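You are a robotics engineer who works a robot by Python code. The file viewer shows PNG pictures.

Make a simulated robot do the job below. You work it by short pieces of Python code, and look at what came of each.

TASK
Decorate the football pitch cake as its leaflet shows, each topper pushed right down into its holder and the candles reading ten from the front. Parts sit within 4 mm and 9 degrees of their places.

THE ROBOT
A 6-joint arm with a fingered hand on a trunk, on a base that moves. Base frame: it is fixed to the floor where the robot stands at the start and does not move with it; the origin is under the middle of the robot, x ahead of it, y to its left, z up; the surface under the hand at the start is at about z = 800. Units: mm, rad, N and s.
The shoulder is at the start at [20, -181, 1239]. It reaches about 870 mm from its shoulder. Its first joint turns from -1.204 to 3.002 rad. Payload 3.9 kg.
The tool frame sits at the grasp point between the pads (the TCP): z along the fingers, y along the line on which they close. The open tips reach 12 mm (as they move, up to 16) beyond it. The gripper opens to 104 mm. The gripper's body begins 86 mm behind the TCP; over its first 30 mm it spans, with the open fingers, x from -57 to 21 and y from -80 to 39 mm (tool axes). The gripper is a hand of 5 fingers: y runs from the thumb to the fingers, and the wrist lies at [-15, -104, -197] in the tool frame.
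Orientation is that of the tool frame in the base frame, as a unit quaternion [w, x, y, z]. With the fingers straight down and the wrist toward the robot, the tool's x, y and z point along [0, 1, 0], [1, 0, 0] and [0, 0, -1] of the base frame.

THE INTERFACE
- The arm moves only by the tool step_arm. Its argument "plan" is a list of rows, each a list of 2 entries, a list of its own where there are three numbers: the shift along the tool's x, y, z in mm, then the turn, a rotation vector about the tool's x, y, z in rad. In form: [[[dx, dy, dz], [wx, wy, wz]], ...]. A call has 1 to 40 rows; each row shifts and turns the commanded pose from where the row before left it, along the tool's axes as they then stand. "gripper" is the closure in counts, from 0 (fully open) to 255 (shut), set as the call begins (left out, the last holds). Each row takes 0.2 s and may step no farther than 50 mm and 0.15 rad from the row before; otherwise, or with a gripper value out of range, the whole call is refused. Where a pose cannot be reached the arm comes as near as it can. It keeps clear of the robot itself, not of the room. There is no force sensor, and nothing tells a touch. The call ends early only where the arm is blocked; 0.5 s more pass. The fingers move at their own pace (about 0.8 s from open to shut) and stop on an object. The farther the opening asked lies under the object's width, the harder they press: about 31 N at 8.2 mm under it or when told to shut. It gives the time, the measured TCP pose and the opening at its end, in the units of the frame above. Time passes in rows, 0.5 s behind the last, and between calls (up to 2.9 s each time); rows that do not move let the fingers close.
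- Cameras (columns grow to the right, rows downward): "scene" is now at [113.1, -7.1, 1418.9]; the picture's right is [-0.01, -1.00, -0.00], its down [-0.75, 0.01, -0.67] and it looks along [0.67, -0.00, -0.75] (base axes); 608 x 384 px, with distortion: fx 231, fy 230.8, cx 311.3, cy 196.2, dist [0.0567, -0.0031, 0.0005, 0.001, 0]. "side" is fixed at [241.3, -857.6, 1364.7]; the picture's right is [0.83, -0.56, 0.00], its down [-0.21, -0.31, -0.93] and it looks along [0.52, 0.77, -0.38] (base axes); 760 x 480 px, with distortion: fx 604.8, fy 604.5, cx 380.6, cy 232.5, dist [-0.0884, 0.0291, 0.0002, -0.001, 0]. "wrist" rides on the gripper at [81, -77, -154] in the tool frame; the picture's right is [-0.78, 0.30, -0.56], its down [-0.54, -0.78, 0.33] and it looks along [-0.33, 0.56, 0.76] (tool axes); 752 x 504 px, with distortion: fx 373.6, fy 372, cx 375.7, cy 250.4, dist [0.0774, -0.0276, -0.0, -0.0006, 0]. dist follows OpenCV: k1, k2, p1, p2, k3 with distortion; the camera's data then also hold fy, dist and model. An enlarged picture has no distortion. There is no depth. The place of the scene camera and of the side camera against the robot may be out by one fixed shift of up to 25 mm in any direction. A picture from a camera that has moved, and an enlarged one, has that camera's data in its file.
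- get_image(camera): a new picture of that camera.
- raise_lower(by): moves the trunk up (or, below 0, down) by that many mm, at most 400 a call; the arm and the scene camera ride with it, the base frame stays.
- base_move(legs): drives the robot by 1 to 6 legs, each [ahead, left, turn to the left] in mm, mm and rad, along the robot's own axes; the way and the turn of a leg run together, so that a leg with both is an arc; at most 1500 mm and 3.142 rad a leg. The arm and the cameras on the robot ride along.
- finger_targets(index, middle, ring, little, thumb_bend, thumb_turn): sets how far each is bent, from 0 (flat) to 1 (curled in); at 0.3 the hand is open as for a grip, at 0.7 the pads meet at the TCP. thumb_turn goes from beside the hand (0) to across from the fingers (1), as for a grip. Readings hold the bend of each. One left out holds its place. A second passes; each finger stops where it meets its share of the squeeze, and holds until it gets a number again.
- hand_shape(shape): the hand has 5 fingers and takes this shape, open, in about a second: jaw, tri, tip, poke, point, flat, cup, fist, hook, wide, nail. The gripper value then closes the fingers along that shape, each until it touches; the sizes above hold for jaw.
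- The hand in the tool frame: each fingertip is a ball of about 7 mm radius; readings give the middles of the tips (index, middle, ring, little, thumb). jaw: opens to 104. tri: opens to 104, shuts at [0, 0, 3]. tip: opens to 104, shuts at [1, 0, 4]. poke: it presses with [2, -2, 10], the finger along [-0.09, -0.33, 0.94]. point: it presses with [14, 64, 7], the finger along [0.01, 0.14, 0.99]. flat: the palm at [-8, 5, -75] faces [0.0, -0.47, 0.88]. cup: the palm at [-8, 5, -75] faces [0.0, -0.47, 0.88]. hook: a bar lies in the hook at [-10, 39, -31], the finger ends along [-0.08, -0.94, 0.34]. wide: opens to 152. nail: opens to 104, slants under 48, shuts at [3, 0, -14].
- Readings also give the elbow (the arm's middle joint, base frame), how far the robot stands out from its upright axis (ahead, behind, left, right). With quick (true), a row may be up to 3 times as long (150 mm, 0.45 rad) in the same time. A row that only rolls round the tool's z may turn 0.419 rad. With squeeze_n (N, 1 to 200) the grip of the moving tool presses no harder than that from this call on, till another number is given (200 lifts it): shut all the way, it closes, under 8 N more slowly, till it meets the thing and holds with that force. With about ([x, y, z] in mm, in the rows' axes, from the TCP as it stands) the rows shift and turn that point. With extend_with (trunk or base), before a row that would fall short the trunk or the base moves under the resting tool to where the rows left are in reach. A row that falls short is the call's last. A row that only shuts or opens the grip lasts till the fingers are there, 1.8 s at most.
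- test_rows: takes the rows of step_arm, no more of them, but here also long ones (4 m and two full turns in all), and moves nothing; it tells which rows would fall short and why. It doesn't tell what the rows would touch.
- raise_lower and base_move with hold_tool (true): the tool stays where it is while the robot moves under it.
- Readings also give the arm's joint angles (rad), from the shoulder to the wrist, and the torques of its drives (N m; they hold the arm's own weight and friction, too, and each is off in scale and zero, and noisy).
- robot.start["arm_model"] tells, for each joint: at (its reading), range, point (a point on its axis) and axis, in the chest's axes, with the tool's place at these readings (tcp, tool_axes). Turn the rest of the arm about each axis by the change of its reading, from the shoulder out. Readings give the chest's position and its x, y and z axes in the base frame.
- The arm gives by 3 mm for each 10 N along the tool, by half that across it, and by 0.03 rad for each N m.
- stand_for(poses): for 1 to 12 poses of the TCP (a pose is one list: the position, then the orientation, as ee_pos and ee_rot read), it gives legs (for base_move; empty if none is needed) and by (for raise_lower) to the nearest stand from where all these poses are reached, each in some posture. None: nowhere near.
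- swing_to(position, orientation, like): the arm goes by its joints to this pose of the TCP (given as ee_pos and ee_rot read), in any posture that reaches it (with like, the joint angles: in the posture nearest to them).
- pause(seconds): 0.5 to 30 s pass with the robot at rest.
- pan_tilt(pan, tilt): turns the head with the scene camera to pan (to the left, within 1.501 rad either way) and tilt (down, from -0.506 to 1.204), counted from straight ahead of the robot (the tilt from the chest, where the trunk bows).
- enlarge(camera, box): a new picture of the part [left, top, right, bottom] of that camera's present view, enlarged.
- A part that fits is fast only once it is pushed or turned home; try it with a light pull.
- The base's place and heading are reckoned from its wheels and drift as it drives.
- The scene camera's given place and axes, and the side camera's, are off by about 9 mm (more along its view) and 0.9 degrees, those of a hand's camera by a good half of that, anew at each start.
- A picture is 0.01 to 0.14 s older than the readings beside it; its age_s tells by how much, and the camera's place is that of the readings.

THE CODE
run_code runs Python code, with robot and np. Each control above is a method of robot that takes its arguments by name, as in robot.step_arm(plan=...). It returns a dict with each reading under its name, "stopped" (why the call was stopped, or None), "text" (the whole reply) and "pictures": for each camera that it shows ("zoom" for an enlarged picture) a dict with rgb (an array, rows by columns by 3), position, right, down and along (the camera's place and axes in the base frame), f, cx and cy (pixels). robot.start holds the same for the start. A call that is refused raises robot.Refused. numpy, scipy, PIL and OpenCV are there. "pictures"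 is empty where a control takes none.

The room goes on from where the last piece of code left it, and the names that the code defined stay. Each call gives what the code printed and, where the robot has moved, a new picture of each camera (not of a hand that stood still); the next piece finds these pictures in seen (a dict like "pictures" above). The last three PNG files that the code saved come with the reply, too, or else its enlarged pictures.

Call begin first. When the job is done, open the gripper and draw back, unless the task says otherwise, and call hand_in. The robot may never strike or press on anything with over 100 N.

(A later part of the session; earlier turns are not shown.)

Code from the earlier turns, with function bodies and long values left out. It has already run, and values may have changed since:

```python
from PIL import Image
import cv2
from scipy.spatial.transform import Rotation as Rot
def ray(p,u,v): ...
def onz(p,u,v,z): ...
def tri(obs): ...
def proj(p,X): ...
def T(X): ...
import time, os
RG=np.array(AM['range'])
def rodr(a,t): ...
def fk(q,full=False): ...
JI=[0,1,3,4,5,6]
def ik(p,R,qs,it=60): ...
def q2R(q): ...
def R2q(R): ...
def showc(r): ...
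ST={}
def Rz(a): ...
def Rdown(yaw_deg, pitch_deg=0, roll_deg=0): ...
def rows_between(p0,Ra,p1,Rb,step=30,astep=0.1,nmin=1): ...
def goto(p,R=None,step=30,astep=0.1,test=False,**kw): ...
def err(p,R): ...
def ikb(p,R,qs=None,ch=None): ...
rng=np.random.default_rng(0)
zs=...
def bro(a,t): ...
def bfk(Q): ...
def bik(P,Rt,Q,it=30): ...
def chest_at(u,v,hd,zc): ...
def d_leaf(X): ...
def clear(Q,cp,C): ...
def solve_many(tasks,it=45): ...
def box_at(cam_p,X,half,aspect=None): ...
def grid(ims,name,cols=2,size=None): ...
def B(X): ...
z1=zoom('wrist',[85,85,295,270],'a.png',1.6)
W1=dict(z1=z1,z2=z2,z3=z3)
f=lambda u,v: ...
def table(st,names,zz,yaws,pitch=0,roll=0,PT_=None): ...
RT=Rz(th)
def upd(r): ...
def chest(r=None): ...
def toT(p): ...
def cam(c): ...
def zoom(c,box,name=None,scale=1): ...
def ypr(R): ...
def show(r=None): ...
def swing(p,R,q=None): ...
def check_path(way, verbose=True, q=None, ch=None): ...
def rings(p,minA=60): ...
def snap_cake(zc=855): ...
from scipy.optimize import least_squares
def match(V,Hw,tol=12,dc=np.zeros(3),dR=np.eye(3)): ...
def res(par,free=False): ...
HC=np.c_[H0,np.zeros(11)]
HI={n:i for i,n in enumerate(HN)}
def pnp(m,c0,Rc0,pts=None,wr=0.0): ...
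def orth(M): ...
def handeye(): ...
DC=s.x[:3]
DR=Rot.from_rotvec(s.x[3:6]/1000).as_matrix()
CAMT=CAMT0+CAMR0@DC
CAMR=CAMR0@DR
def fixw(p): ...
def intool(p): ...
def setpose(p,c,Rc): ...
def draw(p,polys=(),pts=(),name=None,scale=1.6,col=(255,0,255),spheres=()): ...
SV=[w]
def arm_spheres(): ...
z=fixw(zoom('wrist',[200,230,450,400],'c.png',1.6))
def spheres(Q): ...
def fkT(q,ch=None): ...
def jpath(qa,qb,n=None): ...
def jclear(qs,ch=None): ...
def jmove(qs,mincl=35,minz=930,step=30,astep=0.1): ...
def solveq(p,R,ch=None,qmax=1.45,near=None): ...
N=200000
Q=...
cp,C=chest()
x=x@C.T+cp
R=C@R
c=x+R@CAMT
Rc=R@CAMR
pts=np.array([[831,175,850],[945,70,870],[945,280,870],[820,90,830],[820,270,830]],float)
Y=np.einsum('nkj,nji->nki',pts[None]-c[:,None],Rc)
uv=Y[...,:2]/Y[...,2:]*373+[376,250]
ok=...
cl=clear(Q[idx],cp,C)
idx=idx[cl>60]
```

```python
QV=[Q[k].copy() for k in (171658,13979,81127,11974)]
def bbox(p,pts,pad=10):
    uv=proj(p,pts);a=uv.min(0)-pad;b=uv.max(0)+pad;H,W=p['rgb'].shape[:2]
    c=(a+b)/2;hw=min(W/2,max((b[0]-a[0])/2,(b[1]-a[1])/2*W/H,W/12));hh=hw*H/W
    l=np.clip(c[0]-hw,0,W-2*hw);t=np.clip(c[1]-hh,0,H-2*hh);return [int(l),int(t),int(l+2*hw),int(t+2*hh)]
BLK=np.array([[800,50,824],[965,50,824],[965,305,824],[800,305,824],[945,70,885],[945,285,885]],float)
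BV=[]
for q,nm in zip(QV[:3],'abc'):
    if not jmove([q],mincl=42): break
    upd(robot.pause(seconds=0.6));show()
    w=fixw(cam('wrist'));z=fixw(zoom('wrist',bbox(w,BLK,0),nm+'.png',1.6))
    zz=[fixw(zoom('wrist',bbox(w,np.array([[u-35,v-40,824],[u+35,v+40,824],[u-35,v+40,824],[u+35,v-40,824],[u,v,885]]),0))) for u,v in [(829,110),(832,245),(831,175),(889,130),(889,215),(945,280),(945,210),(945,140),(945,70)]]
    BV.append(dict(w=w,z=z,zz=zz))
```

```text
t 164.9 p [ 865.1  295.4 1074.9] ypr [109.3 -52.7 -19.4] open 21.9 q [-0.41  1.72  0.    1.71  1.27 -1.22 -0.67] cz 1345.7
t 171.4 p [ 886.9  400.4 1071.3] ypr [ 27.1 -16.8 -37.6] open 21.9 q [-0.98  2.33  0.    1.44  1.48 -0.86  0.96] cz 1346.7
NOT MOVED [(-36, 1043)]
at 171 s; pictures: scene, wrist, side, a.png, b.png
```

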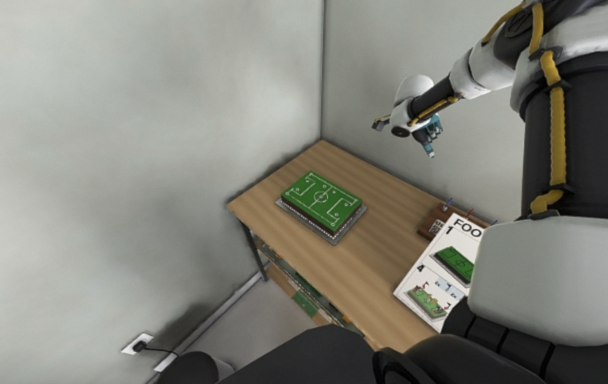

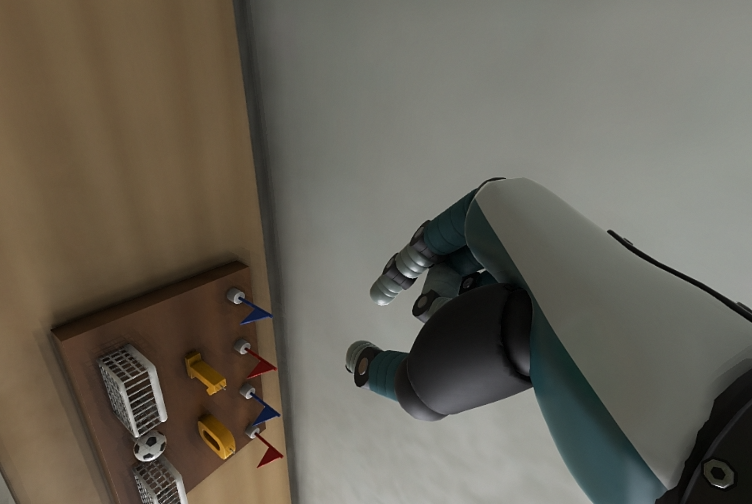

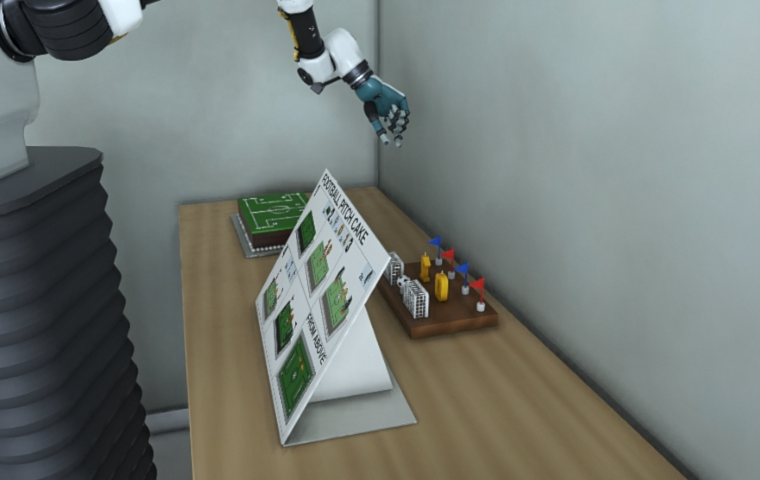

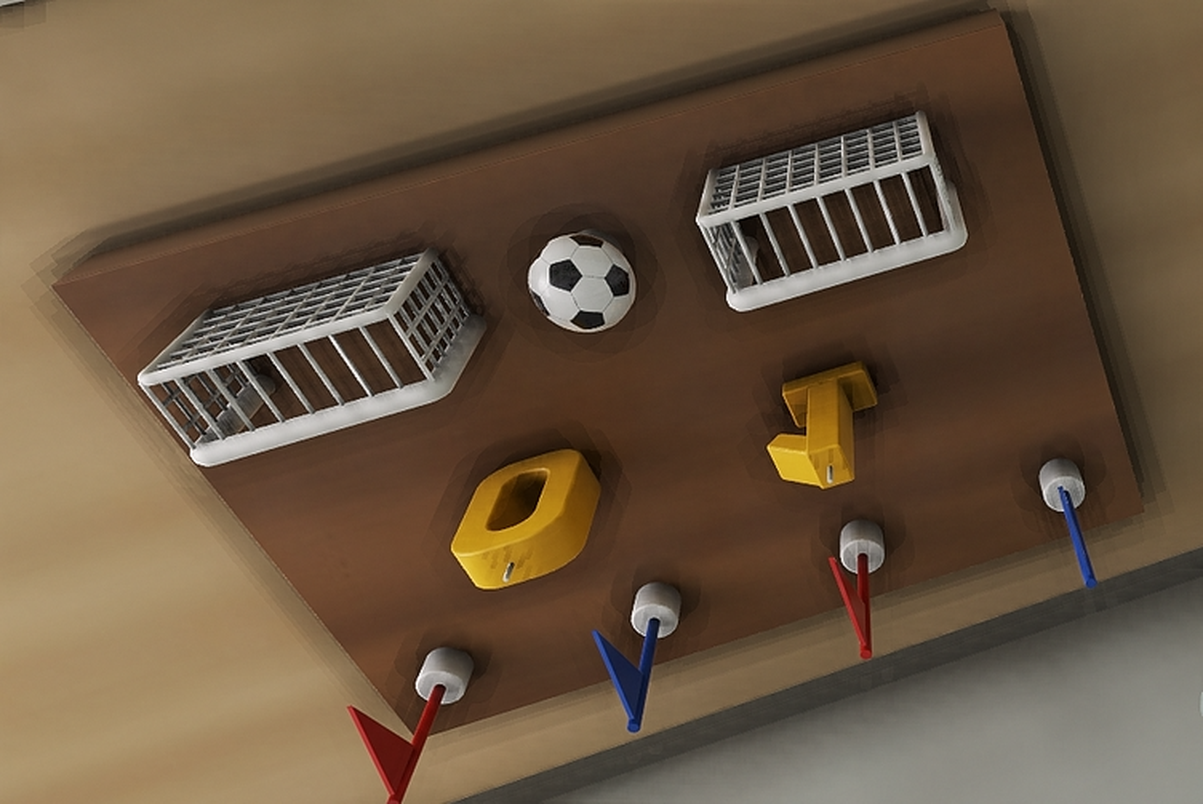

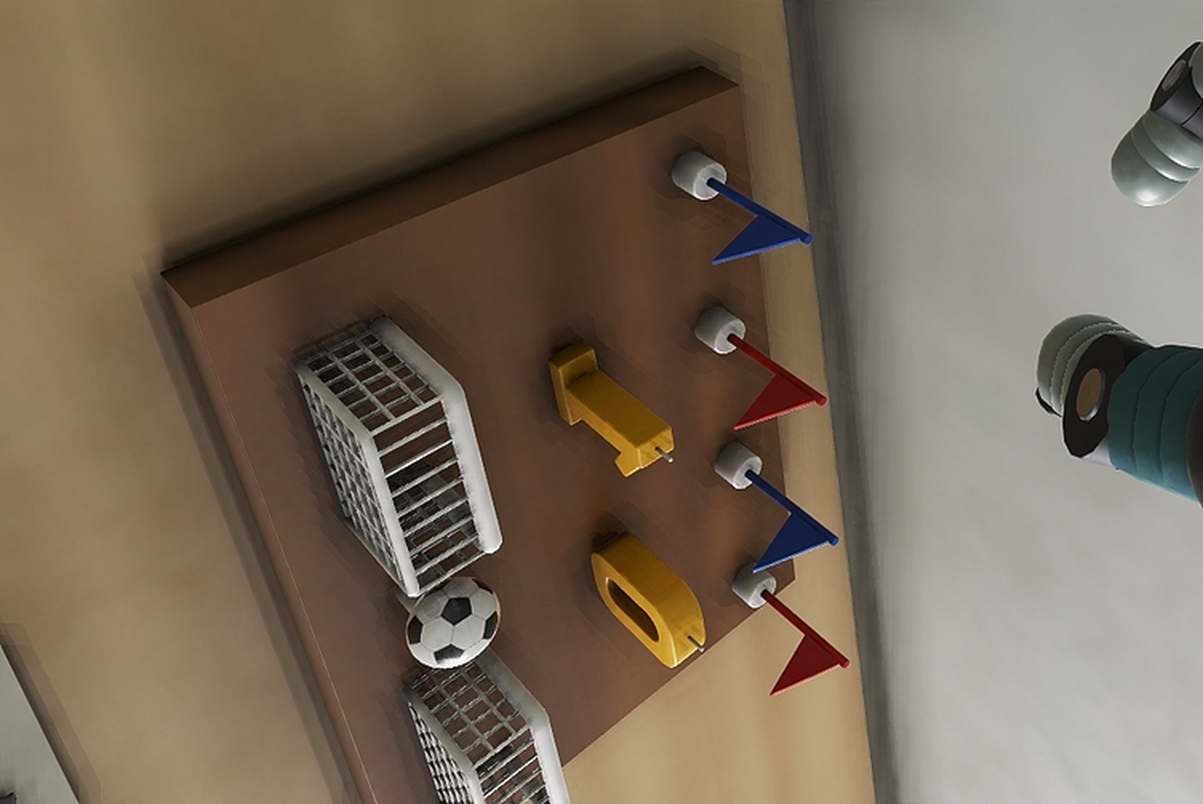

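```python
def T2(p):
    p=dict(p)
    for k in('position','right','down','along'):p[k]=RT.T@np.array(p[k],float)
    return p
z1T=T2(z1);Rc_=np.c_[z1T['right'],z1T['down'],z1T['along']];z1T=setpose(z1T,z1T['position']+Rc_@DC,orth(Rc_)@DR)
zsT=T2(zs)
sdz=zoom('side',[225,170,352,250]);Image.fromarray(sdz['rgb']).resize((1216,768),Image.LANCZOS).save('a.png');print(rings(sdz,20))
scz=zoom('scene',[270,165,375,245],'b.png',2);print(rings(scz,20))
OBS={ 'a':(BV[0]['z'],1.6,(0.6,1.0),dict(FR=(52,286),BL=(1143,512),BR=(412,737),B2t=(1090,583),R2t=(866,655),B1t=(634,727),B2b=(1063,490),R2b=(863,557),B1b=(654,622),R1b=(439,688),R2p=(831,559),B1p=(595,631),R1p=(350,708),w1=(830,481),w0=(506,579),ball=(582,282))),
 'b':(BV[1]['z'],1.6,(0.6,1.0),dict(FL=(190,307),FLb=(161,272),BL=(738,85),BLb=(702,67),BR=(795,578),B2t=(808,240),R2t=(823,401),B1t=(835,541),R1t=(847,663),B2b=(711,182),R2b=(731,338),B1b=(750,474),R1b=(765,594),B2p=(713,263),R2p=(735,428),B1p=(754,572),R1p=(771,693),w1=(672,460),w0=(703,650),ball=(453,622))),
 'A':(SV[1],1.6,(0.6,1.0),dict(BL=(99,111),B2t=(337,119),R2t=(653,110),B1t=(906,104),B2b=(247,198),R2b=(543,183),B1b=(785,170),B2p=(333,275),R2p=(648,251),w1=(642,376),w0=(972,334))),
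 'z1':(z1T,1.6,(20,20),dict(FL=(146,248),BR=(972,556),B2t=(568,51),R2t=(699,197),B1t=(827,338),R1t=(950,473),B2p=(502,98),R2p=(636,245),B1p=(766,387),ball=(497,460),w0=(735,431),w1=(560,243),B2b=(545,136),R2b=(670,272),B1b=(790,403),R1b=(906,530))),
 'zs':(zsT,1.0,(20,20),dict(FR=(266,407),BR=(612,355),BL=(400,133),B2t=(377,42),R2t=(429,91),B1t=(486,146),R1t=(550,207),B2p=(329,70),R2p=(378,121),B1p=(431,178),R1p=(493,240),w0=(387,182),w1=(320,109),ball=(234,224),R1b=(543,312),B1b=(481,246),R2b=(425,187),B2b=(374,134)))}
def bundle(OBS,fixed={}):
    names=sorted({n for v in OBS.values() for n in v[3]});names=[n for n in names if sum(n in v[3] for v in OBS.values())>1 or n in fixed]
    fr=[n for n in names if n not in fixed]
    un=lambda v,n:(np.array(v[3][n],float)+0.5)/v[1]-0.5
    X0=np.array([tri([(v[0],*un(v,n)) for v in OBS.values() if n in v[3]])[0] for n in fr]).reshape(-1,3);K=list(OBS)
    def pose(x,i):
        p=OBS[K[i]][0];e=x[6*i:6*i+6];return setpose(p,p['position']+e[:3],Rot.from_rotvec(e[3:]/1000).as_matrix()@orth(np.c_[p['right'],p['down'],p['along']]))
    def f(x,rep=False):
        X=dict(zip(fr,x[6*len(K):].reshape(-1,3)));X.update(fixed);o=[]
        for i,k in enumerate(K):
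            v=OBS[k];p=pose(x,i);o+=[x[6*i:6*i+3]/v[2][0],x[6*i+3:6*i+6]/v[2][1]];ns=[n for n in v[3] if n in X]
            e=(proj(p,[X[n] for n in ns])-np.array([un(v,n) for n in ns]))*v[1]/1.5;o.append(e.ravel())
            if rep: print(k,x[6*i:6*i+6].round(1),'rms px %.1f'%(1.5*np.sqrt((e**2).mean())),[n for n,ee in zip(ns,e) if np.linalg.norm(ee)>2.5])
        return np.concatenate(o)
    s=least_squares(f,np.r_[np.zeros(6*len(K)),X0.ravel()],loss='soft_l1',f_scale=1.5);f(s.x,True)
    return dict(zip(fr,s.x[6*len(K):].reshape(-1,3))),{k:pose(s.x,i) for i,k in enumerate(K)}
XB,PB=bundle(OBS)
for n,x in XB.items():print(n,x.round(1))
```

```text
[(np.float64(435.26818926402), np.float64(206.68402312461717), 24.732133865356445), (np.float64(327.79745224405286), np.float64(237.2113373083857), 26.14435577392578), (np.float64(299.95290150539836), np.float64(320.96071494817994), 27.80475425720215)]
[(np.float64(231.10119931749472), np.float64(76.51311278837056), 12.718661308288574), (np.float64(313.46299452272734), np.float64(101.63616296266832), 13.448568344116211), (np.float64(183.20309035854586), np.float64(116.0995343987289), 13.300602912902832), (np.float64(359.6176540672733), np.float64(129.1931238041278), 13.273336410522461), (np.float64(416.8569158029785), np.float64(189.63427888362335), 14.121502876281738), (np.float64(370.8315185279002), np.float64(237.26357874891465), 14.723170280456543), (np.float64(354.10336229567787), np.float64(284.4224553525684), 15.328668594360352)]
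a [ 0.   0.2  0.2  0.1 -0.4  0.3] rms px 1.0 ['B2b']
b [-0.1 -0.1  0.1 -0.2  0.1 -0.4] rms px 0.7 []
A [ 0.1 -0.1 -0.3  0.2  0.2  0.2] rms px 0.4 []
z1 [  0.1  -6.    6.2  -1.2   8.7 -10.9] rms px 0.5 []
zs [-21.5 -38.1   8.3   8.4  -1.1  -7.2] rms px 0.4 []
B1b [944.2 138.6 836.4]
B1p [916.1 140.4 877.2]
B1t [943.9 139.2 890.2]
B2b [951.1 279.4 835.9]
B2p [923.4 280.9 877.4]
B2t [950.7 279.5 890.6]
BL [977.4 302.6 822.4]
BR [963.2  42.3 822.6]
FL [807.2 312.5 822.9]
FR [794.3  52.  823.3]
R1b [940.5  68.4 836.1]
R1p [913.1  70.2 877.1]
R1t [940.7  69.1 890. ]
R2b [947.6 209.  836.2]
R2p [919.8 210.6 877.3]
R2t [947.4 209.5 890.5]
ball [830.1 180.3 847.4]
w0 [888.2 132.1 883.3]
w1 [892.8 222.6 883.4]
at 171 s; pictures: a.png, b.png
```

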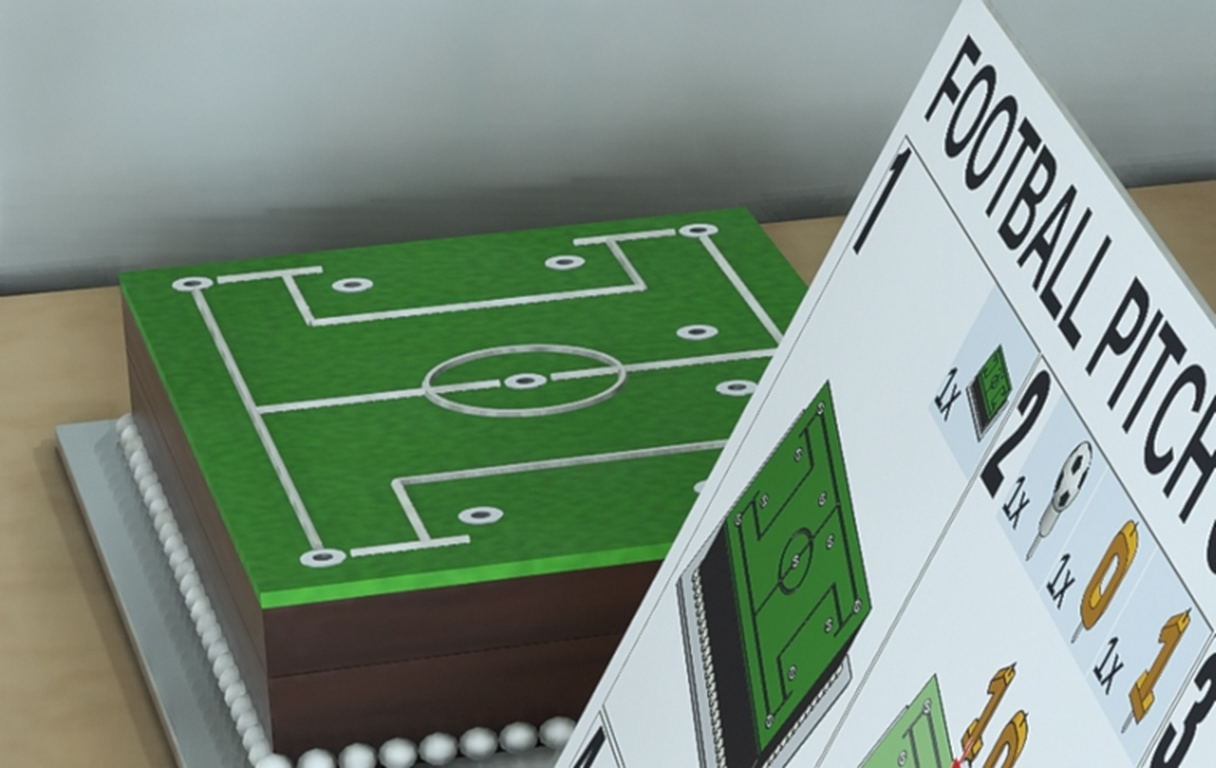

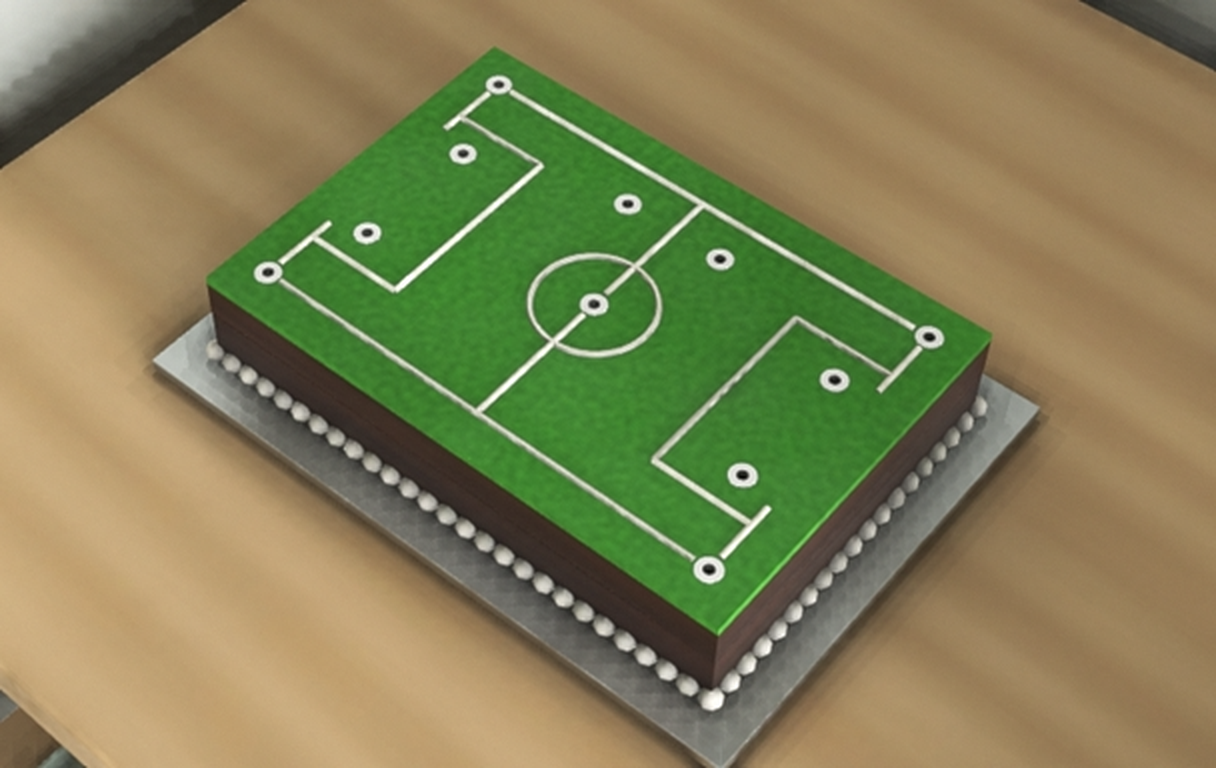

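```python
CKR=Rz(3.8e-3);CK=np.array([678.1,653.8,856.7]);HWd={n:CK+CKR@HC[i] for n,i in HI.items()}
def fitcam(sets,prior=(25,20)):
    # sets: [(pic,scale,{name:(u,v)},{name:X})] sharing one pose
    p0=sets[0][0];c0=p0['position'];Rc0=orth(np.c_[p0['right'],p0['down'],p0['along']])
    def f(x):
        o=[x[:3]/prior[0],x[3:]/prior[1]]
        for p,s,uv,X in sets:
            pp=setpose(p,c0+x[:3],Rot.from_rotvec(x[3:]/1000).as_matrix()@Rc0);ns=[n for n in uv if n in X]
            o.append(((proj(pp,[X[n] for n in ns])+.5)*s-.5-np.array([uv[n] for n in ns])).ravel()/1.0)
        return np.concatenate(o)
    s=least_squares(f,np.zeros(6),loss='soft_l1');print('fit',s.x.round(1),'rms',np.sqrt((s.fun[6:]**2).mean()).round(2))
    return c0+s.x[:3],Rot.from_rotvec(s.x[3:]/1000).as_matrix()@Rc0
SIDE=fitcam([(sdz,1.6,dict(FL=(192,284),gLf=(352,285),gLb=(564,262),BL=(698,230),k1=(696,331),ctr=(524,380),k0=(736,387),gRf=(480,515),FR=(322,558)),HWd),(zsT,1.0,OBS['zs'][3],XB)])
sc=cam('scene')
SCN=fitcam([(scz,2,dict(FL=(268,272),gLf=(367,233),gLb=(463,154),BL=(499,85),k1=(627,204),ctr=(594,304),k0=(720,259),gRf=(742,475),gRb=(834,380),FR=(709,569),BR=(929,337)),HWd)],prior=(8,15))
lz=zoom('scene',[380,190,540,340],'a.png',2)
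sz=zoom('side',[230,155,470,460],'b.png',1.6)
```

```text
fit [-22.8 -33.2   6.    8.6  -1.4 -10.3] rms 0.66
fit [ -1.7 -15.1   3.1   2.3   4.4  -9.5] rms 0.22
at 171 s; pictures: a.png, b.png
```

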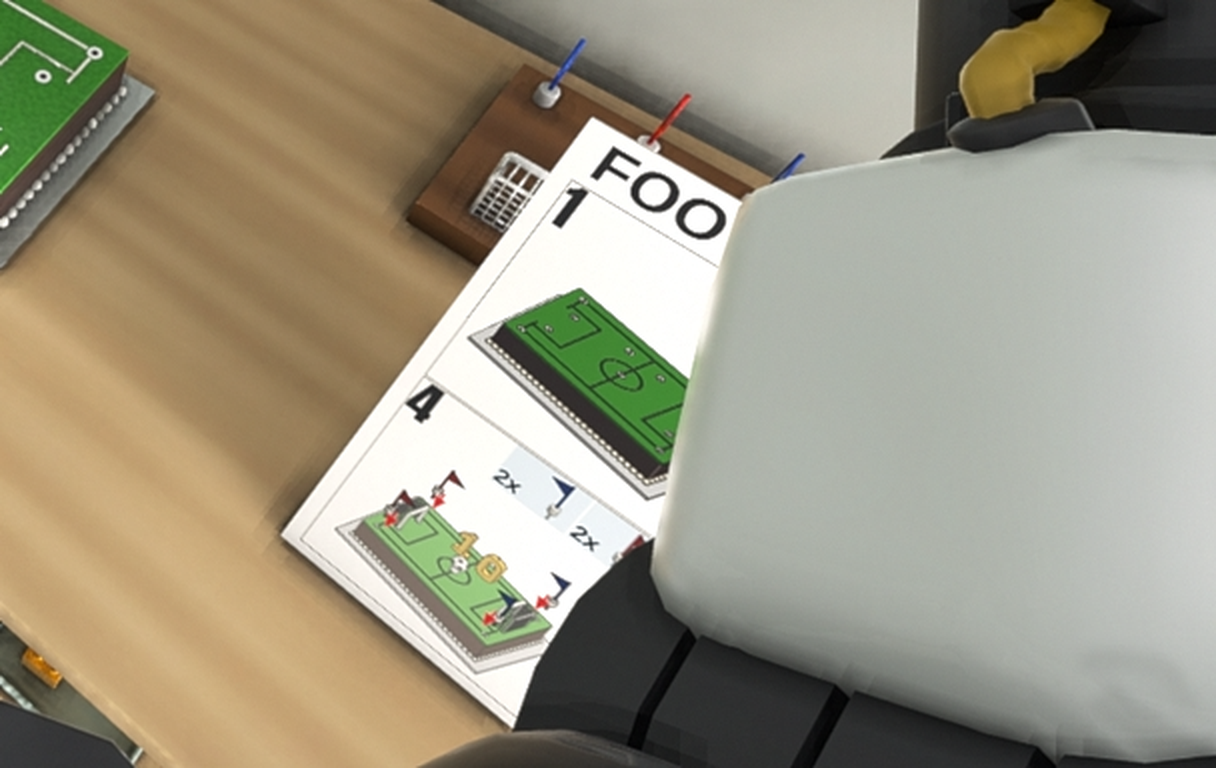

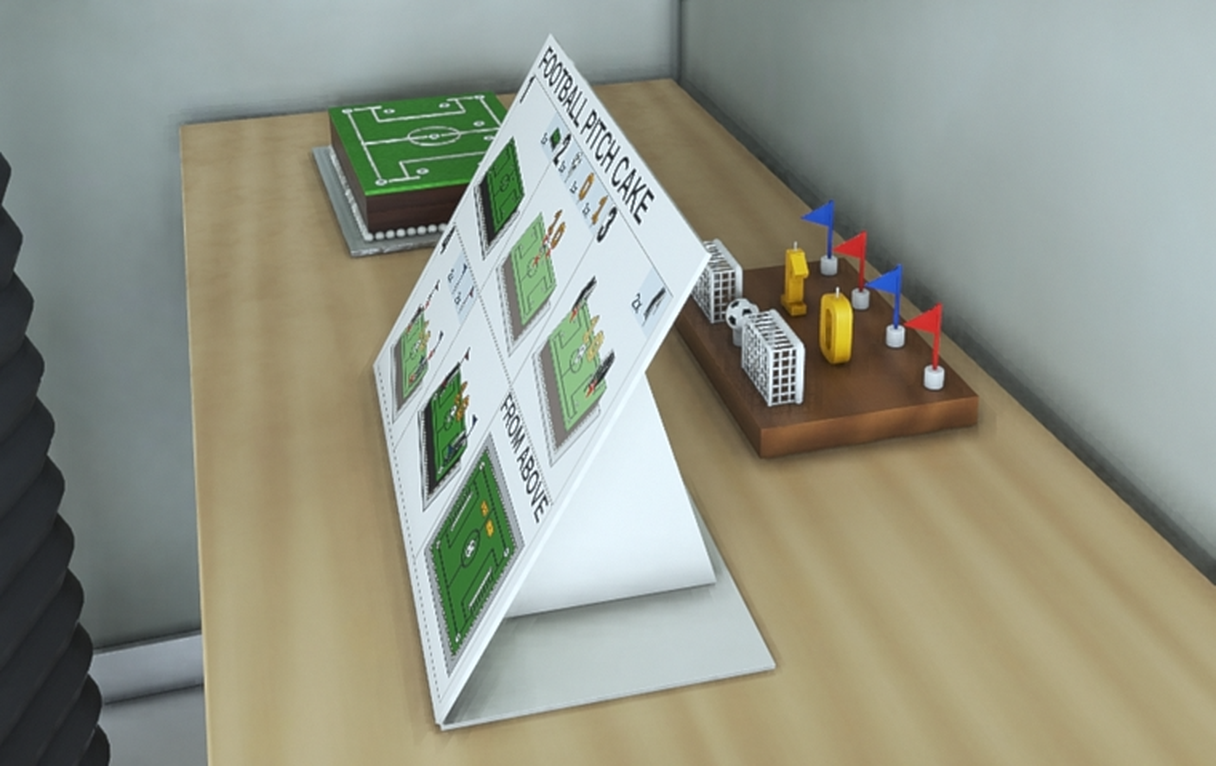

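```python
lzc=setpose(lz,*SCN);szc=setpose(sz,*SIDE)
un=lambda s,u,v:((u+.5)/s-.5,(v+.5)/s-.5)
TL,e=tri([(lzc,*un(2,592,117)),(szc,*un(1.6,551,35))]);print('TL',TL,e)
print('TR',onz(szc,*un(1.6,710,256),TL[2]))
print('BL',tri([(lzc,*un(2,281,535)),(szc,*un(1.6,373,366))]))
print('BR',onz(szc,*un(1.6,440,726),800),'plate',onz(szc,*un(1.6,775,666),800))
print('table back',onz(szc,*un(1.6,675,80),799),onz(szc,*un(1.6,1215,582),799),'front',onz(szc,*un(1.6,180,125),799),onz(szc,*un(1.6,208,760),799))
print('blk bottom',onz(szc,*un(1.6,762,458),799),onz(szc,*un(1.6,977,426),799))
# wall corner line seen from side and scene
o1,d1=ray(szc,*un(1.6,678,10));scc=setpose(sc,*SCN);o2,d2=ray(scc,323,100)
t=np.linalg.solve(np.c_[d1[:2],-d2[:2]],(o2-o1)[:2]);print('room corner',o1+t[0]*d1)
```

```text
TL [ 705.446  263.914 1064.43 ] [0.04771608220913037, 0.047716082208896296]
TR [ 675.214 -157.82  1064.43 ]
BL (array([554.047, 274.84 , 805.638]), [0.26339752019721924, 0.263397520197104])
BR [ 525.947 -140.876  800.   ] plate [ 716.654 -157.097  800.   ]
table back [1035.179  926.073  799.   ] [1006.286 -175.894  799.   ] front [434.114 957.747 799.   ] [ 405.501 -123.701  799.   ]
blk bottom [795.59   54.017 799.   ] [962.565  41.118 799.   ]
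room corner [1046.937  947.091  884.269]
at 171 s; pictures: none, as the robot has not moved
```

```python
LF=np.array([[526,-141,803],[554,277,803],[677,-158,1065]],float)
def d_leaf(X):
    a=np.array([705-675,264+158,0.]);a/=np.linalg.norm(a);O=np.array([526,-145,803.]);b=np.array([706,264,1065.])-O;la=b@a;b=b-la*a;lb=np.linalg.norm(b);b/=lb
    Y=X-O;s=np.clip(Y@a,0,la+2);t=np.clip(Y@b,0,lb)
    return np.linalg.norm(Y-s[...,None]*a-t[...,None]*b,axis=-1)
def clear(Q,cp,C,det=False):
    S,rad=spheres(Q);W=S@C.T+cp if C.ndim==2 else np.einsum('nij,nkj->nki',C,S)+cp[:,None]
    dl=(d_leaf(W)-rad).min(1);dw=(1022+0.026*W[...,1]-W[...,0]-rad).min(1);dw=np.minimum(dw,(945-W[...,1]-rad).min(1))
    dt=np.where(W[...,0]>370,W[...,2]-800-rad,999)[:,:-2].min(1)
    if det: return dl,dw,dt
    return np.minimum(np.minimum(dl,dw),dt)
def smin(Q):
    x,Rx,ps,ax=bfk(Q);J=np.concatenate([np.cross(ax[:,JI],x[:,None]-ps[:,JI]),200*ax[:,JI]],2);return np.linalg.svd(J,compute_uv=False)[:,-1]
def jmargin(Q): return np.minimum(Q-RG[:,0],RG[:,1]-Q)[:,JI].min(1)
SEED2=np.array([[a,b,0,1.1,c,-1.2,e] for a,b,c in [(.5,.7,0.3),(-.6,2.1,1.5)] for e in (-1.6,0.3,2.0)])
def stroke(tasks,dz=80):
    # returns best per task: score, clearance(leaf,wall), smin, q
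    n=len(tasks);m=len(SEED2)
    cps=np.repeat(np.array([t[2] for t in tasks]),m,0);Cs=np.repeat(np.array([t[3] for t in tasks]),m,0)
    Pw=np.repeat(np.array([t[0] for t in tasks]),m,0);Rt=Cs.transpose(0,2,1)@np.repeat(np.array([t[1] for t in tasks]),m,0)
    loc=lambda P:np.einsum('nji,nj->ni',Cs,P-cps)
    Q,e=bik(loc(Pw),Rt,np.tile(SEED2,(n,1)),36);Q2,e2=bik(loc(Pw+[0,0,dz]),Rt,Q,14)
    dl,dw,dt=clear(Q,cps,Cs,True);dl2=clear(Q2,cps,Cs,True)[0];dl=np.minimum(np.minimum(dl,dl2),dt)
    sm=np.minimum(smin(Q),smin(Q2));jm=np.minimum(jmargin(Q),jmargin(Q2))
    sc=np.minimum(np.minimum(dl,dw+25),np.minimum(sm*2.5,jm*500));sc[(e>1)|(e2>1)|(np.abs(Q-Q2).max(1)>0.8)]=-999
    sc=sc.reshape(n,m);j=sc.argmax(1)+np.arange(n)*m
    return sc.ravel()[j],dl[j],dw[j],sm[j],jm[j],Q[j]
PK=dict(ball=(830,180,851),c0=(888,132,868),c1=(893,222,868),g1=(826,112,858),g2=(833,250,858),R1=(940.6,68.7,835),B1=(944,139,835),R2=(947.5,209,835),B2=(951,279.5,835))
stands=[(138,v,h,z) for v in (257,140) for h in (35,45,55,67,78,90) for z in (1345,1240,1140,1050)]
def search(part,ors,stands=stands,top=5,P=None,dz=80):
    P=np.array(PK[part] if P is None else P,float);keys=[(st,o) for st in stands for o in ors]
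    out=stroke([(P,Rdown(*o),*chest_at(*st)) for st,o in keys],dz)
    for i in np.argsort(-out[0])[:top]:
        if out[0][i]>-900: print(part,keys[i],'score %.0f leaf %.0f wall %.0f smin %.0f jm %.2f'%tuple(o[i] for o in out[:5]),out[5][i].round(2))
    return keys,out
t0=time.time();print(smin(np.array([[-0.33,1.49,0,1.74,.86,-1.57,2.11],[.06,1.18,0,1.77,.55,-1.81,1.67],[.53,.13,0,1.38,0,-1.28,.27]])))
for y in (-93,87,-3,177):
    for part in ('ball','c0','c1','g1','g2'):
        if part in('g1','g2','ball') and y in(-3,177): continue
        search(part,[(y,0,0)],top=3)
    print()
print(time.time()-t0)
```

```text
[  6.289  19.416 107.189]
ball ((138, 257, 45, 1140), (-93, 0, 0)) score 1 leaf 1 wall 72 smin 57 jm 0.05 [-0.88  2.52  0.    1.48  2.09 -1.17  2.64]
ball ((138, 140, 67, 1140), (-93, 0, 0)) score -0 leaf -0 wall 72 smin 34 jm 0.14 [-0.58  2.    0.    1.56  1.79 -1.49  2.87]
ball ((138, 140, 55, 1140), (-93, 0, 0)) score -2 leaf -2 wall 72 smin 56 jm 0.03 [-0.93  2.54  0.    1.38  2.24 -1.23  2.67]
c0 ((138, 257, 55, 1140), (-93, 0, 0)) score 38 leaf 42 wall 13 smin 40 jm 0.40 [-0.7   2.06  0.    1.34  1.78 -1.37  2.52]
c0 ((138, 140, 67, 1140), (-93, 0, 0)) score 38 leaf 44 wall 13 smin 30 jm 0.22 [-0.6   1.94  0.    1.32  1.76 -1.51  2.63]
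c0 ((138, 140, 55, 1140), (-93, 0, 0)) score 38 leaf 41 wall 13 smin 45 jm 0.12 [-0.99  2.44  0.    1.13  2.23 -1.3   2.47]
c1 ((138, 140, 67, 1140), (-93, 0, 0)) score 35 leaf 44 wall 10 smin 38 jm 0.15 [-1.01  2.32  0.    1.03  2.25 -1.39  2.49]
c1 ((138, 257, 55, 1140), (-93, 0, 0)) score 35 leaf 53 wall 10 smin 45 jm 0.19 [-0.96  2.37  0.    1.16  2.16 -1.3   2.46]
c1 ((138, 257, 67, 1140), (-93, 0, 0)) score 30 leaf 33 wall 10 smin 16 jm 0.06 [-0.47  1.8   0.    1.33  1.59 -1.61  2.61]
g1 ((138, 257, 55, 1240), (-93, 0, 0)) score 3 leaf 3 wall 75 smin 29 jm 0.11 [-1.04  2.08  0.    1.48  1.76 -1.1   2.75]
g1 ((138, 140, 55, 1140), (-93, 0, 0)) score 2 leaf 2 wall 75 smin 55 jm 0.23 [-0.73  2.28  0.    1.58  1.94 -1.3   2.77]
g1 ((138, 257, 45, 1140), (-93, 0, 0)) score -1 leaf -1 wall 75 smin 55 jm 0.31 [-0.72  2.26  0.    1.6   1.82 -1.26  2.68]
g2 ((138, 257, 55, 1140), (-93, 0, 0)) score 46 leaf 46 wall 71 smin 55 jm 0.19 [-0.81  2.38  0.    1.49  2.06 -1.27  2.72]
g2 ((138, 140, 67, 1140), (-93, 0, 0)) score 38 leaf 38 wall 71 smin 51 jm 0.23 [-0.85  2.33  0.    1.36  2.17 -1.34  2.74]
g2 ((138, 257, 67, 1240), (-93, 0, 0)) score 29 leaf 56 wall 71 smin 31 jm 0.06 [-1.09  2.12  0.    1.4   1.97 -1.13  2.79]

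ball ((138, 140, 67, 1345), (87, 0, 0)) score 22 leaf 22 wall 133 smin 15 jm 0.28 [-0.17  1.12  0.    1.07  1.89 -0.85 -1.18]
ball ((138, 140, 35, 1140), (87, 0, 0)) score 22 leaf 22 wall 132 smin 61 jm 0.12 [-1.01  2.44  0.    1.23  0.55  0.76  1.17]
ball ((138, 257, 55, 1345), (87, 0, 0)) score 17 leaf 17 wall 133 smin 33 jm 0.83 [ 0.14  1.    0.    0.86  1.69 -1.13 -1.39]
c0 ((138, 257, 55, 1240), (87, 0, 0)) score 7 leaf 7 wall 73 smin 16 jm 0.61 [ 0.39  1.18  0.    0.68  1.69 -1.4  -1.43]
c0 ((138, 140, 45, 1240), (87, 0, 0)) score -15 leaf -15 wall 73 smin 19 jm 0.39 [ 0.92  0.72  0.    0.62  1.06 -1.46 -1.31]
c0 ((138, 140, 55, 1240), (87, 0, 0)) score -19 leaf -19 wall 73 smin 32 jm 0.61 [ 0.48  1.03  0.    0.92  1.47 -1.35 -1.16]
c1 ((138, 140, 35, 1050), (87, 0, 0)) score 14 leaf 24 wall 71 smin 45 jm 0.03 [-0.84  2.52  0.    0.93  0.43  1.03  1.45]
c1 ((138, 140, 67, 1240), (87, 0, 0)) score 9 leaf 9 wall 71 smin 12 jm 0.71 [ 0.13  1.23  0.    1.01  1.78 -1.1  -1.04]
c1 ((138, 257, 45, 1240), (87, 0, 0)) score 3 leaf 4 wall 71 smin 1 jm 0.35 [ 1.06  0.74  0.    0.38  1.   -1.45 -1.46]
g1 ((138, 257, 55, 1345), (87, 0, 0)) score 24 leaf 24 wall 135 smin 22 jm 0.47 [ 0.04  1.09  0.    0.76  1.88 -1.16 -1.55]
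g1 ((138, 140, 35, 1140), (87, 0, 0)) score 24 leaf 24 wall 135 smin 64 jm 0.23 [-0.92  2.27  0.    1.24  0.34  0.8   1.2 ]
g1 ((138, 257, 45, 1345), (87, 0, 0)) score 21 leaf 21 wall 135 smin 9 jm 0.48 [ 0.57  0.85  0.    0.51  1.37 -1.34 -1.63]
g2 ((138, 257, 45, 1050), (87, 0, 0)) score 22 leaf 22 wall 131 smin 18 jm 0.25 [-0.05  1.96  0.    1.53  2.54 -0.9  -1.04]
g2 ((138, 257, 35, 1140), (87, 0, 0)) score 22 leaf 22 wall 131 smin 63 jm 0.19 [-0.96  2.33  0.    1.21  0.42  0.81  1.19]
g2 ((138, 140, 45, 1140), (87, 0, 0)) score 22 leaf 22 wall 131 smin 65 jm 0.23 [-0.92  2.3   0.    1.28  0.43  0.67  1.29]

c0 ((138, 140, 45, 1240), (-3, 0, 0)) score -2 leaf -2 wall 85 smin 41 jm 0.01 [-1.14  2.31  0.    1.47  0.72 -0.39  2.32]
c0 ((138, 140, 55, 1240), (-3, 0, 0)) score -7 leaf -7 wall 85 smin 30 jm 0.21 [-0.94  1.92  0.    1.58  0.68 -0.58  2.09]
c0 ((138, 257, 45, 1240), (-3, 0, 0)) score -13 leaf -13 wall 85 smin 41 jm 0.16 [-0.99  1.94  0.    1.5   0.61 -0.41  2.03]
c1 ((138, 140, 55, 1240), (-3, 0, 0)) score -3 leaf -3 wall 82 smin 44 jm 0.02 [-1.13  2.26  0.    1.48  0.86 -0.47  2.29]
c1 ((138, 257, 45, 1240), (-3, 0, 0)) score -6 leaf -6 wall 82 smin 41 jm 0.03 [-1.13  2.24  0.    1.47  0.69 -0.38  2.28]
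c1 ((138, 140, 45, 1140), (-3, 0, 0)) score -13 leaf -13 wall 82 smin 40 jm 0.06 [-0.82  2.48  0.    1.61  1.16 -0.5   2.02]


1.5125269889831543
at 171 s; pictures: none, as the robot has not moved
```

```python
rolls=(-40,-30,-20,-10,0,10,20,30,40)
stands=[(138,v,h,z) for v in (257,140) for h in (35,45,55,67,78) for z in (1345,1290,1240,1190,1140,1050)]
t0=time.time()
for y in (-93,87,-3,177):
    for part in ('c0','c1','g1','g2'):
        if part in('g1','g2') and y in(-3,177): continue
        search(part,[(y,0,r_) for r_ in rolls],stands,top=4,dz=65)
    print()
search('ball',[(y,p_,r_) for y in (-120,-90,-60,-30,60,90,120) for p_ in (0,) for r_ in (-20,0,20)],stands,top=8,dz=65)
print(time.time()-t0)
```

```text
c0 ((138, 257, 55, 1140), (-93, 0, 0)) score 38 leaf 42 wall 13 smin 40 jm 0.44 [-0.7   2.06  0.    1.34  1.78 -1.37  2.52]
c0 ((138, 140, 67, 1140), (-93, 0, 0)) score 38 leaf 44 wall 13 smin 30 jm 0.26 [-0.6   1.94  0.    1.32  1.76 -1.51  2.63]
c0 ((138, 257, 45, 1140), (-93, 0, 0)) score 38 leaf 40 wall 13 smin 46 jm 0.11 [-0.98  2.46  0.    1.18  2.14 -1.22  2.39]
c0 ((138, 140, 55, 1140), (-93, 0, 0)) score 38 leaf 41 wall 13 smin 45 jm 0.12 [-0.99  2.44  0.    1.13  2.23 -1.3   2.47]
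c1 ((138, 257, 55, 1190), (-93, 0, 10)) score 38 leaf 43 wall 41 smin 46 jm 0.08 [-1.08  2.39  0.    1.28  2.   -1.1   2.76]
c1 ((138, 140, 78, 1190), (-93, 0, 0)) score 35 leaf 54 wall 10 smin 25 jm 0.14 [-1.01  2.02  0.    1.06  2.09 -1.34  2.57]
c1 ((138, 257, 67, 1190), (-93, 0, 0)) score 35 leaf 59 wall 10 smin 28 jm 0.24 [-0.91  2.01  0.    1.22  1.9  -1.3   2.58]
c1 ((138, 140, 78, 1140), (-93, 0, 0)) score 35 leaf 37 wall 10 smin 15 jm 0.09 [-0.54  1.82  0.    1.2   1.73 -1.62  2.65]
g1 ((138, 140, 67, 1190), (-93, 0, -20)) score 48 leaf 52 wall 23 smin 32 jm 0.10 [-1.05  2.1   0.    1.13  2.26 -1.44  2.26]
g1 ((138, 257, 55, 1140), (-93, 0, -20)) score 41 leaf 41 wall 23 smin 37 jm 0.25 [-0.76  2.06  0.    1.27  2.   -1.53  2.23]
g1 ((138, 140, 55, 1140), (-93, 0, -20)) score 40 leaf 40 wall 23 smin 46 jm 0.12 [-1.04  2.42  0.    1.08  2.42 -1.49  2.18]
g1 ((138, 257, 45, 1140), (-93, 0, -20)) score 37 leaf 37 wall 23 smin 46 jm 0.11 [-1.04  2.44  0.    1.1   2.33 -1.43  2.08]
g2 ((138, 257, 67, 1190), (-93, 0, -10)) score 63 leaf 63 wall 43 smin 31 jm 0.25 [-0.9   2.06  0.    1.32  2.05 -1.37  2.55]
g2 ((138, 257, 55, 1140), (-93, 0, -10)) score 61 leaf 61 wall 43 smin 52 jm 0.13 [-0.94  2.43  0.    1.26  2.29 -1.36  2.42]
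g2 ((138, 140, 78, 1190), (-93, 0, -10)) score 57 leaf 57 wall 43 smin 30 jm 0.14 [-1.01  2.09  0.    1.14  2.25 -1.4   2.52]
g2 ((138, 257, 55, 1190), (-93, 0, 0)) score 49 leaf 58 wall 71 smin 51 jm 0.10 [-1.05  2.46  0.    1.37  2.17 -1.15  2.68]

c0 ((138, 140, 67, 1345), (87, 0, -10)) score 45 leaf 45 wall 92 smin 18 jm 0.30 [-0.16  1.17  0.    0.9   2.   -0.81 -1.44]
c0 ((138, 140, 35, 1140), (87, 0, -10)) score 36 leaf 36 wall 92 smin 55 jm 0.13 [-1.02  2.37  0.    1.1   0.54  0.76  1.05]
c0 ((138, 140, 45, 1050), (87, 0, -10)) score 36 leaf 45 wall 92 smin 27 jm 0.07 [-0.23  2.11  0.    1.36  2.79 -0.78 -1.32]
c0 ((138, 140, 45, 1190), (87, 0, -10)) score 34 leaf 45 wall 92 smin 53 jm 0.07 [-1.08  2.13  0.    1.12  0.52  0.69  0.96]
c1 ((138, 140, 45, 1140), (87, 0, -10)) score 43 leaf 43 wall 90 smin 59 jm 0.20 [-0.96  2.27  0.    1.16  0.47  0.64  1.15]
c1 ((138, 257, 67, 1345), (87, 0, -10)) score 43 leaf 43 wall 90 smin 18 jm 0.20 [-0.15  1.18  0.    0.8   2.08 -0.86 -1.55]
c1 ((138, 140, 55, 1190), (87, 0, -10)) score 43 leaf 43 wall 90 smin 45 jm 0.15 [-1.    2.02  0.    1.16  0.41  0.58  1.09]
c1 ((138, 257, 45, 1050), (87, 0, -10)) score 41 leaf 41 wall 90 smin 23 jm 0.17 [-0.17  2.03  0.    1.33  2.69 -0.85 -1.31]
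g1 ((138, 140, 67, 1345), (87, 0, 10)) score 45 leaf 45 wall 101 smin 21 jm 0.40 [-0.01  1.11  0.    0.68  1.99 -1.2  -1.39]
g1 ((138, 140, 35, 1140), (87, 0, 10)) score 31 leaf 31 wall 101 smin 53 jm 0.07 [-1.09  2.34  0.    1.    0.42  1.09  1.31]
g1 ((138, 257, 45, 1345), (87, 0, 0)) score 18 leaf 18 wall 135 smin 9 jm 0.48 [ 0.57  0.85  0.    0.51  1.37 -1.34 -1.63]
g1 ((138, 257, 55, 1345), (87, 0, 0)) score 18 leaf 18 wall 135 smin 25 jm 0.60 [ 0.04  1.09  0.    0.76  1.88 -1.16 -1.55]
g2 ((138, 140, 78, 1345), (87, 0, 10)) score 43 leaf 43 wall 97 smin 22 jm 0.29 [-0.1   1.14  0.    0.76  2.07 -1.03 -1.23]
g2 ((138, 257, 67, 1345), (87, 0, 10)) score 38 leaf 38 wall 97 smin 16 jm 0.58 [ 0.14  1.07  0.    0.61  1.86 -1.24 -1.38]
g2 ((138, 140, 78, 1290), (87, 0, 20)) score 30 leaf 30 wall 65 smin 14 jm 0.28 [ 0.1   1.18  0.    0.58  2.03 -1.33 -1.17]
g2 ((138, 140, 67, 1345), (87, 0, 10)) score 21 leaf 21 wall 97 smin 16 jm 0.57 [ 0.44  0.9   0.    0.6   1.5  -1.23 -1.21]

c0 ((138, 140, 45, 1240), (-3, 0, 10)) score -4 leaf -4 wall 85 smin 30 jm 0.01 [-1.14  2.2   0.    1.42  0.31 -0.25  2.7 ]
c0 ((138, 140, 45, 1240), (-3, 0, 0)) score -5 leaf -5 wall 85 smin 41 jm 0.01 [-1.14  2.31  0.    1.47  0.72 -0.39  2.32]
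c0 ((138, 140, 35, 1190), (-3, 0, 10)) score -5 leaf -5 wall 85 smin 28 jm 0.12 [-1.03  2.45  0.    1.47  0.53 -0.21  2.57]
c0 ((138, 140, 35, 1190), (-3, 0, 30)) score -6 leaf -6 wall 86 smin 22 jm 0.02 [-1.05  2.54  0.    1.48  2.56  0.29  0.82]
c1 ((138, 257, 55, 1345), (-3, 0, -40)) score 5 leaf 5 wall 81 smin 37 jm 0.48 [ 0.6   0.46  0.    0.51 -0.59 -1.13  0.77]
c1 ((138, 257, 35, 1240), (-3, 0, -40)) score 5 leaf 5 wall 81 smin 43 jm 0.50 [ 0.92  0.14  0.    0.53 -0.83 -1.22  0.54]
c1 ((138, 257, 45, 1290), (-3, 0, -40)) score 2 leaf 2 wall 81 smin 46 jm 0.55 [ 0.74  0.31  0.    0.59 -0.7  -1.2   0.63]
c1 ((138, 140, 55, 1290), (-3, 0, -40)) score 0 leaf 0 wall 81 smin 7 jm 0.10 [ 0.98  0.32  0.    0.13 -0.81 -1.15  0.87]


ball ((138, 257, 55, 1140), (-120, 0, 0)) score 37 leaf 37 wall 44 smin 46 jm 0.11 [-0.84  2.24  0.    1.3   2.24 -1.42  2.86]
ball ((138, 257, 55, 1140), (-90, 0, -20)) score 37 leaf 37 wall 25 smin 45 jm 0.20 [-0.95  2.29  0.    1.19  2.24 -1.45  2.18]
ball ((138, 140, 67, 1140), (-90, 0, -20)) score 36 leaf 36 wall 25 smin 40 jm 0.19 [-0.96  2.22  0.    1.11  2.32 -1.52  2.25]
ball ((138, 140, 67, 1345), (120, 0, -20)) score 34 leaf 34 wall 136 smin 24 jm 0.31 [-0.2   1.13  0.    1.04  2.08 -0.92 -1.97]
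ball ((138, 140, 55, 1050), (120, 0, 0)) score 34 leaf 34 wall 77 smin 23 jm 0.12 [-0.17  1.96  0.    1.24  2.74 -1.29 -1.63]
ball ((138, 257, 67, 1290), (120, 0, 0)) score 32 leaf 35 wall 77 smin 13 jm 0.23 [-0.01  1.22  0.    0.63  2.   -1.49 -1.96]
ball ((138, 140, 67, 1345), (60, 0, 20)) score 29 leaf 29 wall 118 smin 29 jm 0.50 [-0.08  1.08  0.    0.88  2.   -0.89 -0.81]
ball ((138, 140, 55, 1050), (-120, 0, 0)) score 26 leaf 26 wall 44 smin 59 jm 0.09 [-0.62  2.47  0.    1.28  2.44 -1.58  2.89]
12.89457893371582
at 171 s; pictures: none, as the robot has not moved
```

```python
def PBof(k,p): return setpose(p,PB[k]['position'],np.c_[PB[k]['right'],PB[k]['down'],PB[k]['along']])
BY=np.radians(-2.87);BZ=822.7
def rectify(p,O,ex,ey,xr,yr,ppm=10):
    xs=np.arange(xr[0],xr[1],1/ppm);ys=np.arange(yr[1],yr[0],-1/ppm);X,Y=np.meshgrid(xs,ys)
    P=np.array(O,float)+X.reshape(-1,1)*np.array(ex)+Y.reshape(-1,1)*np.array(ey)-p['position']
    c=P@np.c_[p['right'],p['down'],p['along']];u=(c[:,0]/c[:,2]*p['f']+p['cx']).reshape(X.shape);v=(c[:,1]/c[:,2]*p['f']+p['cy']).reshape(X.shape)
    im=cv2.remap(p['rgb'],u.astype(np.float32),v.astype(np.float32),cv2.INTER_CUBIC)
    im=np.clip(255*(im/255.)**0.75,0,255).astype(np.uint8).copy()
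    for x in range(int(np.ceil(xr[0]/10))*10,int(xr[1])+1,10):
        px=int(round((x-xr[0])*ppm));cv2.line(im,(px,0),(px,im.shape[0]),(0,200,255),1);cv2.putText(im,str(x),(px+2,12),0,.45,(255,255,255),1)
    for y in range(int(np.ceil(yr[0]/10))*10,int(yr[1])+1,10):
        py=int(round((yr[1]-y)*ppm));cv2.line(im,(0,py),(im.shape[1],py),(0,200,255),1);cv2.putText(im,str(y),(2,py-2),0,.45,(255,255,255),1)
    return im
bx=Rz(BY)@[1,0,0];by=Rz(BY)@[0,1,0];ez=np.array([0,0,1.])
C1=np.r_[XB['w1'][:2],BZ];C0=np.r_[XB['w0'][:2],BZ]
va=PBof('a',BV[0]['zz'][4]);vz=PBof('z1',W1['z2']);vb=PBof('b',BV[1]['zz'][4])
grid([rectify(v,C1-6*bx,-by,ez,(-25,28),(-5,68),8) for v in (va,vz,vb)],'a.png',3)
va=PBof('a',BV[0]['zz'][3]);vz=PBof('z1',W1['z3']);vb=PBof('b',BV[1]['zz'][3])
grid([rectify(v,C0-6*bx,-by,ez,(-25,28),(-5,68),8) for v in (va,vz,vb)],'b.png',3)
grid([rectify(PBof(k,BV[i]['zz'][j]),C+[0,0,54],-by,bx,(-22,22),(-15,15),12) for C,j in((C1,4),(C0,3)) for k,i in(('a',0),('b',1))],'c.png',2)
```

```text
at 171 s; pictures: a.png, b.png, c.png
```

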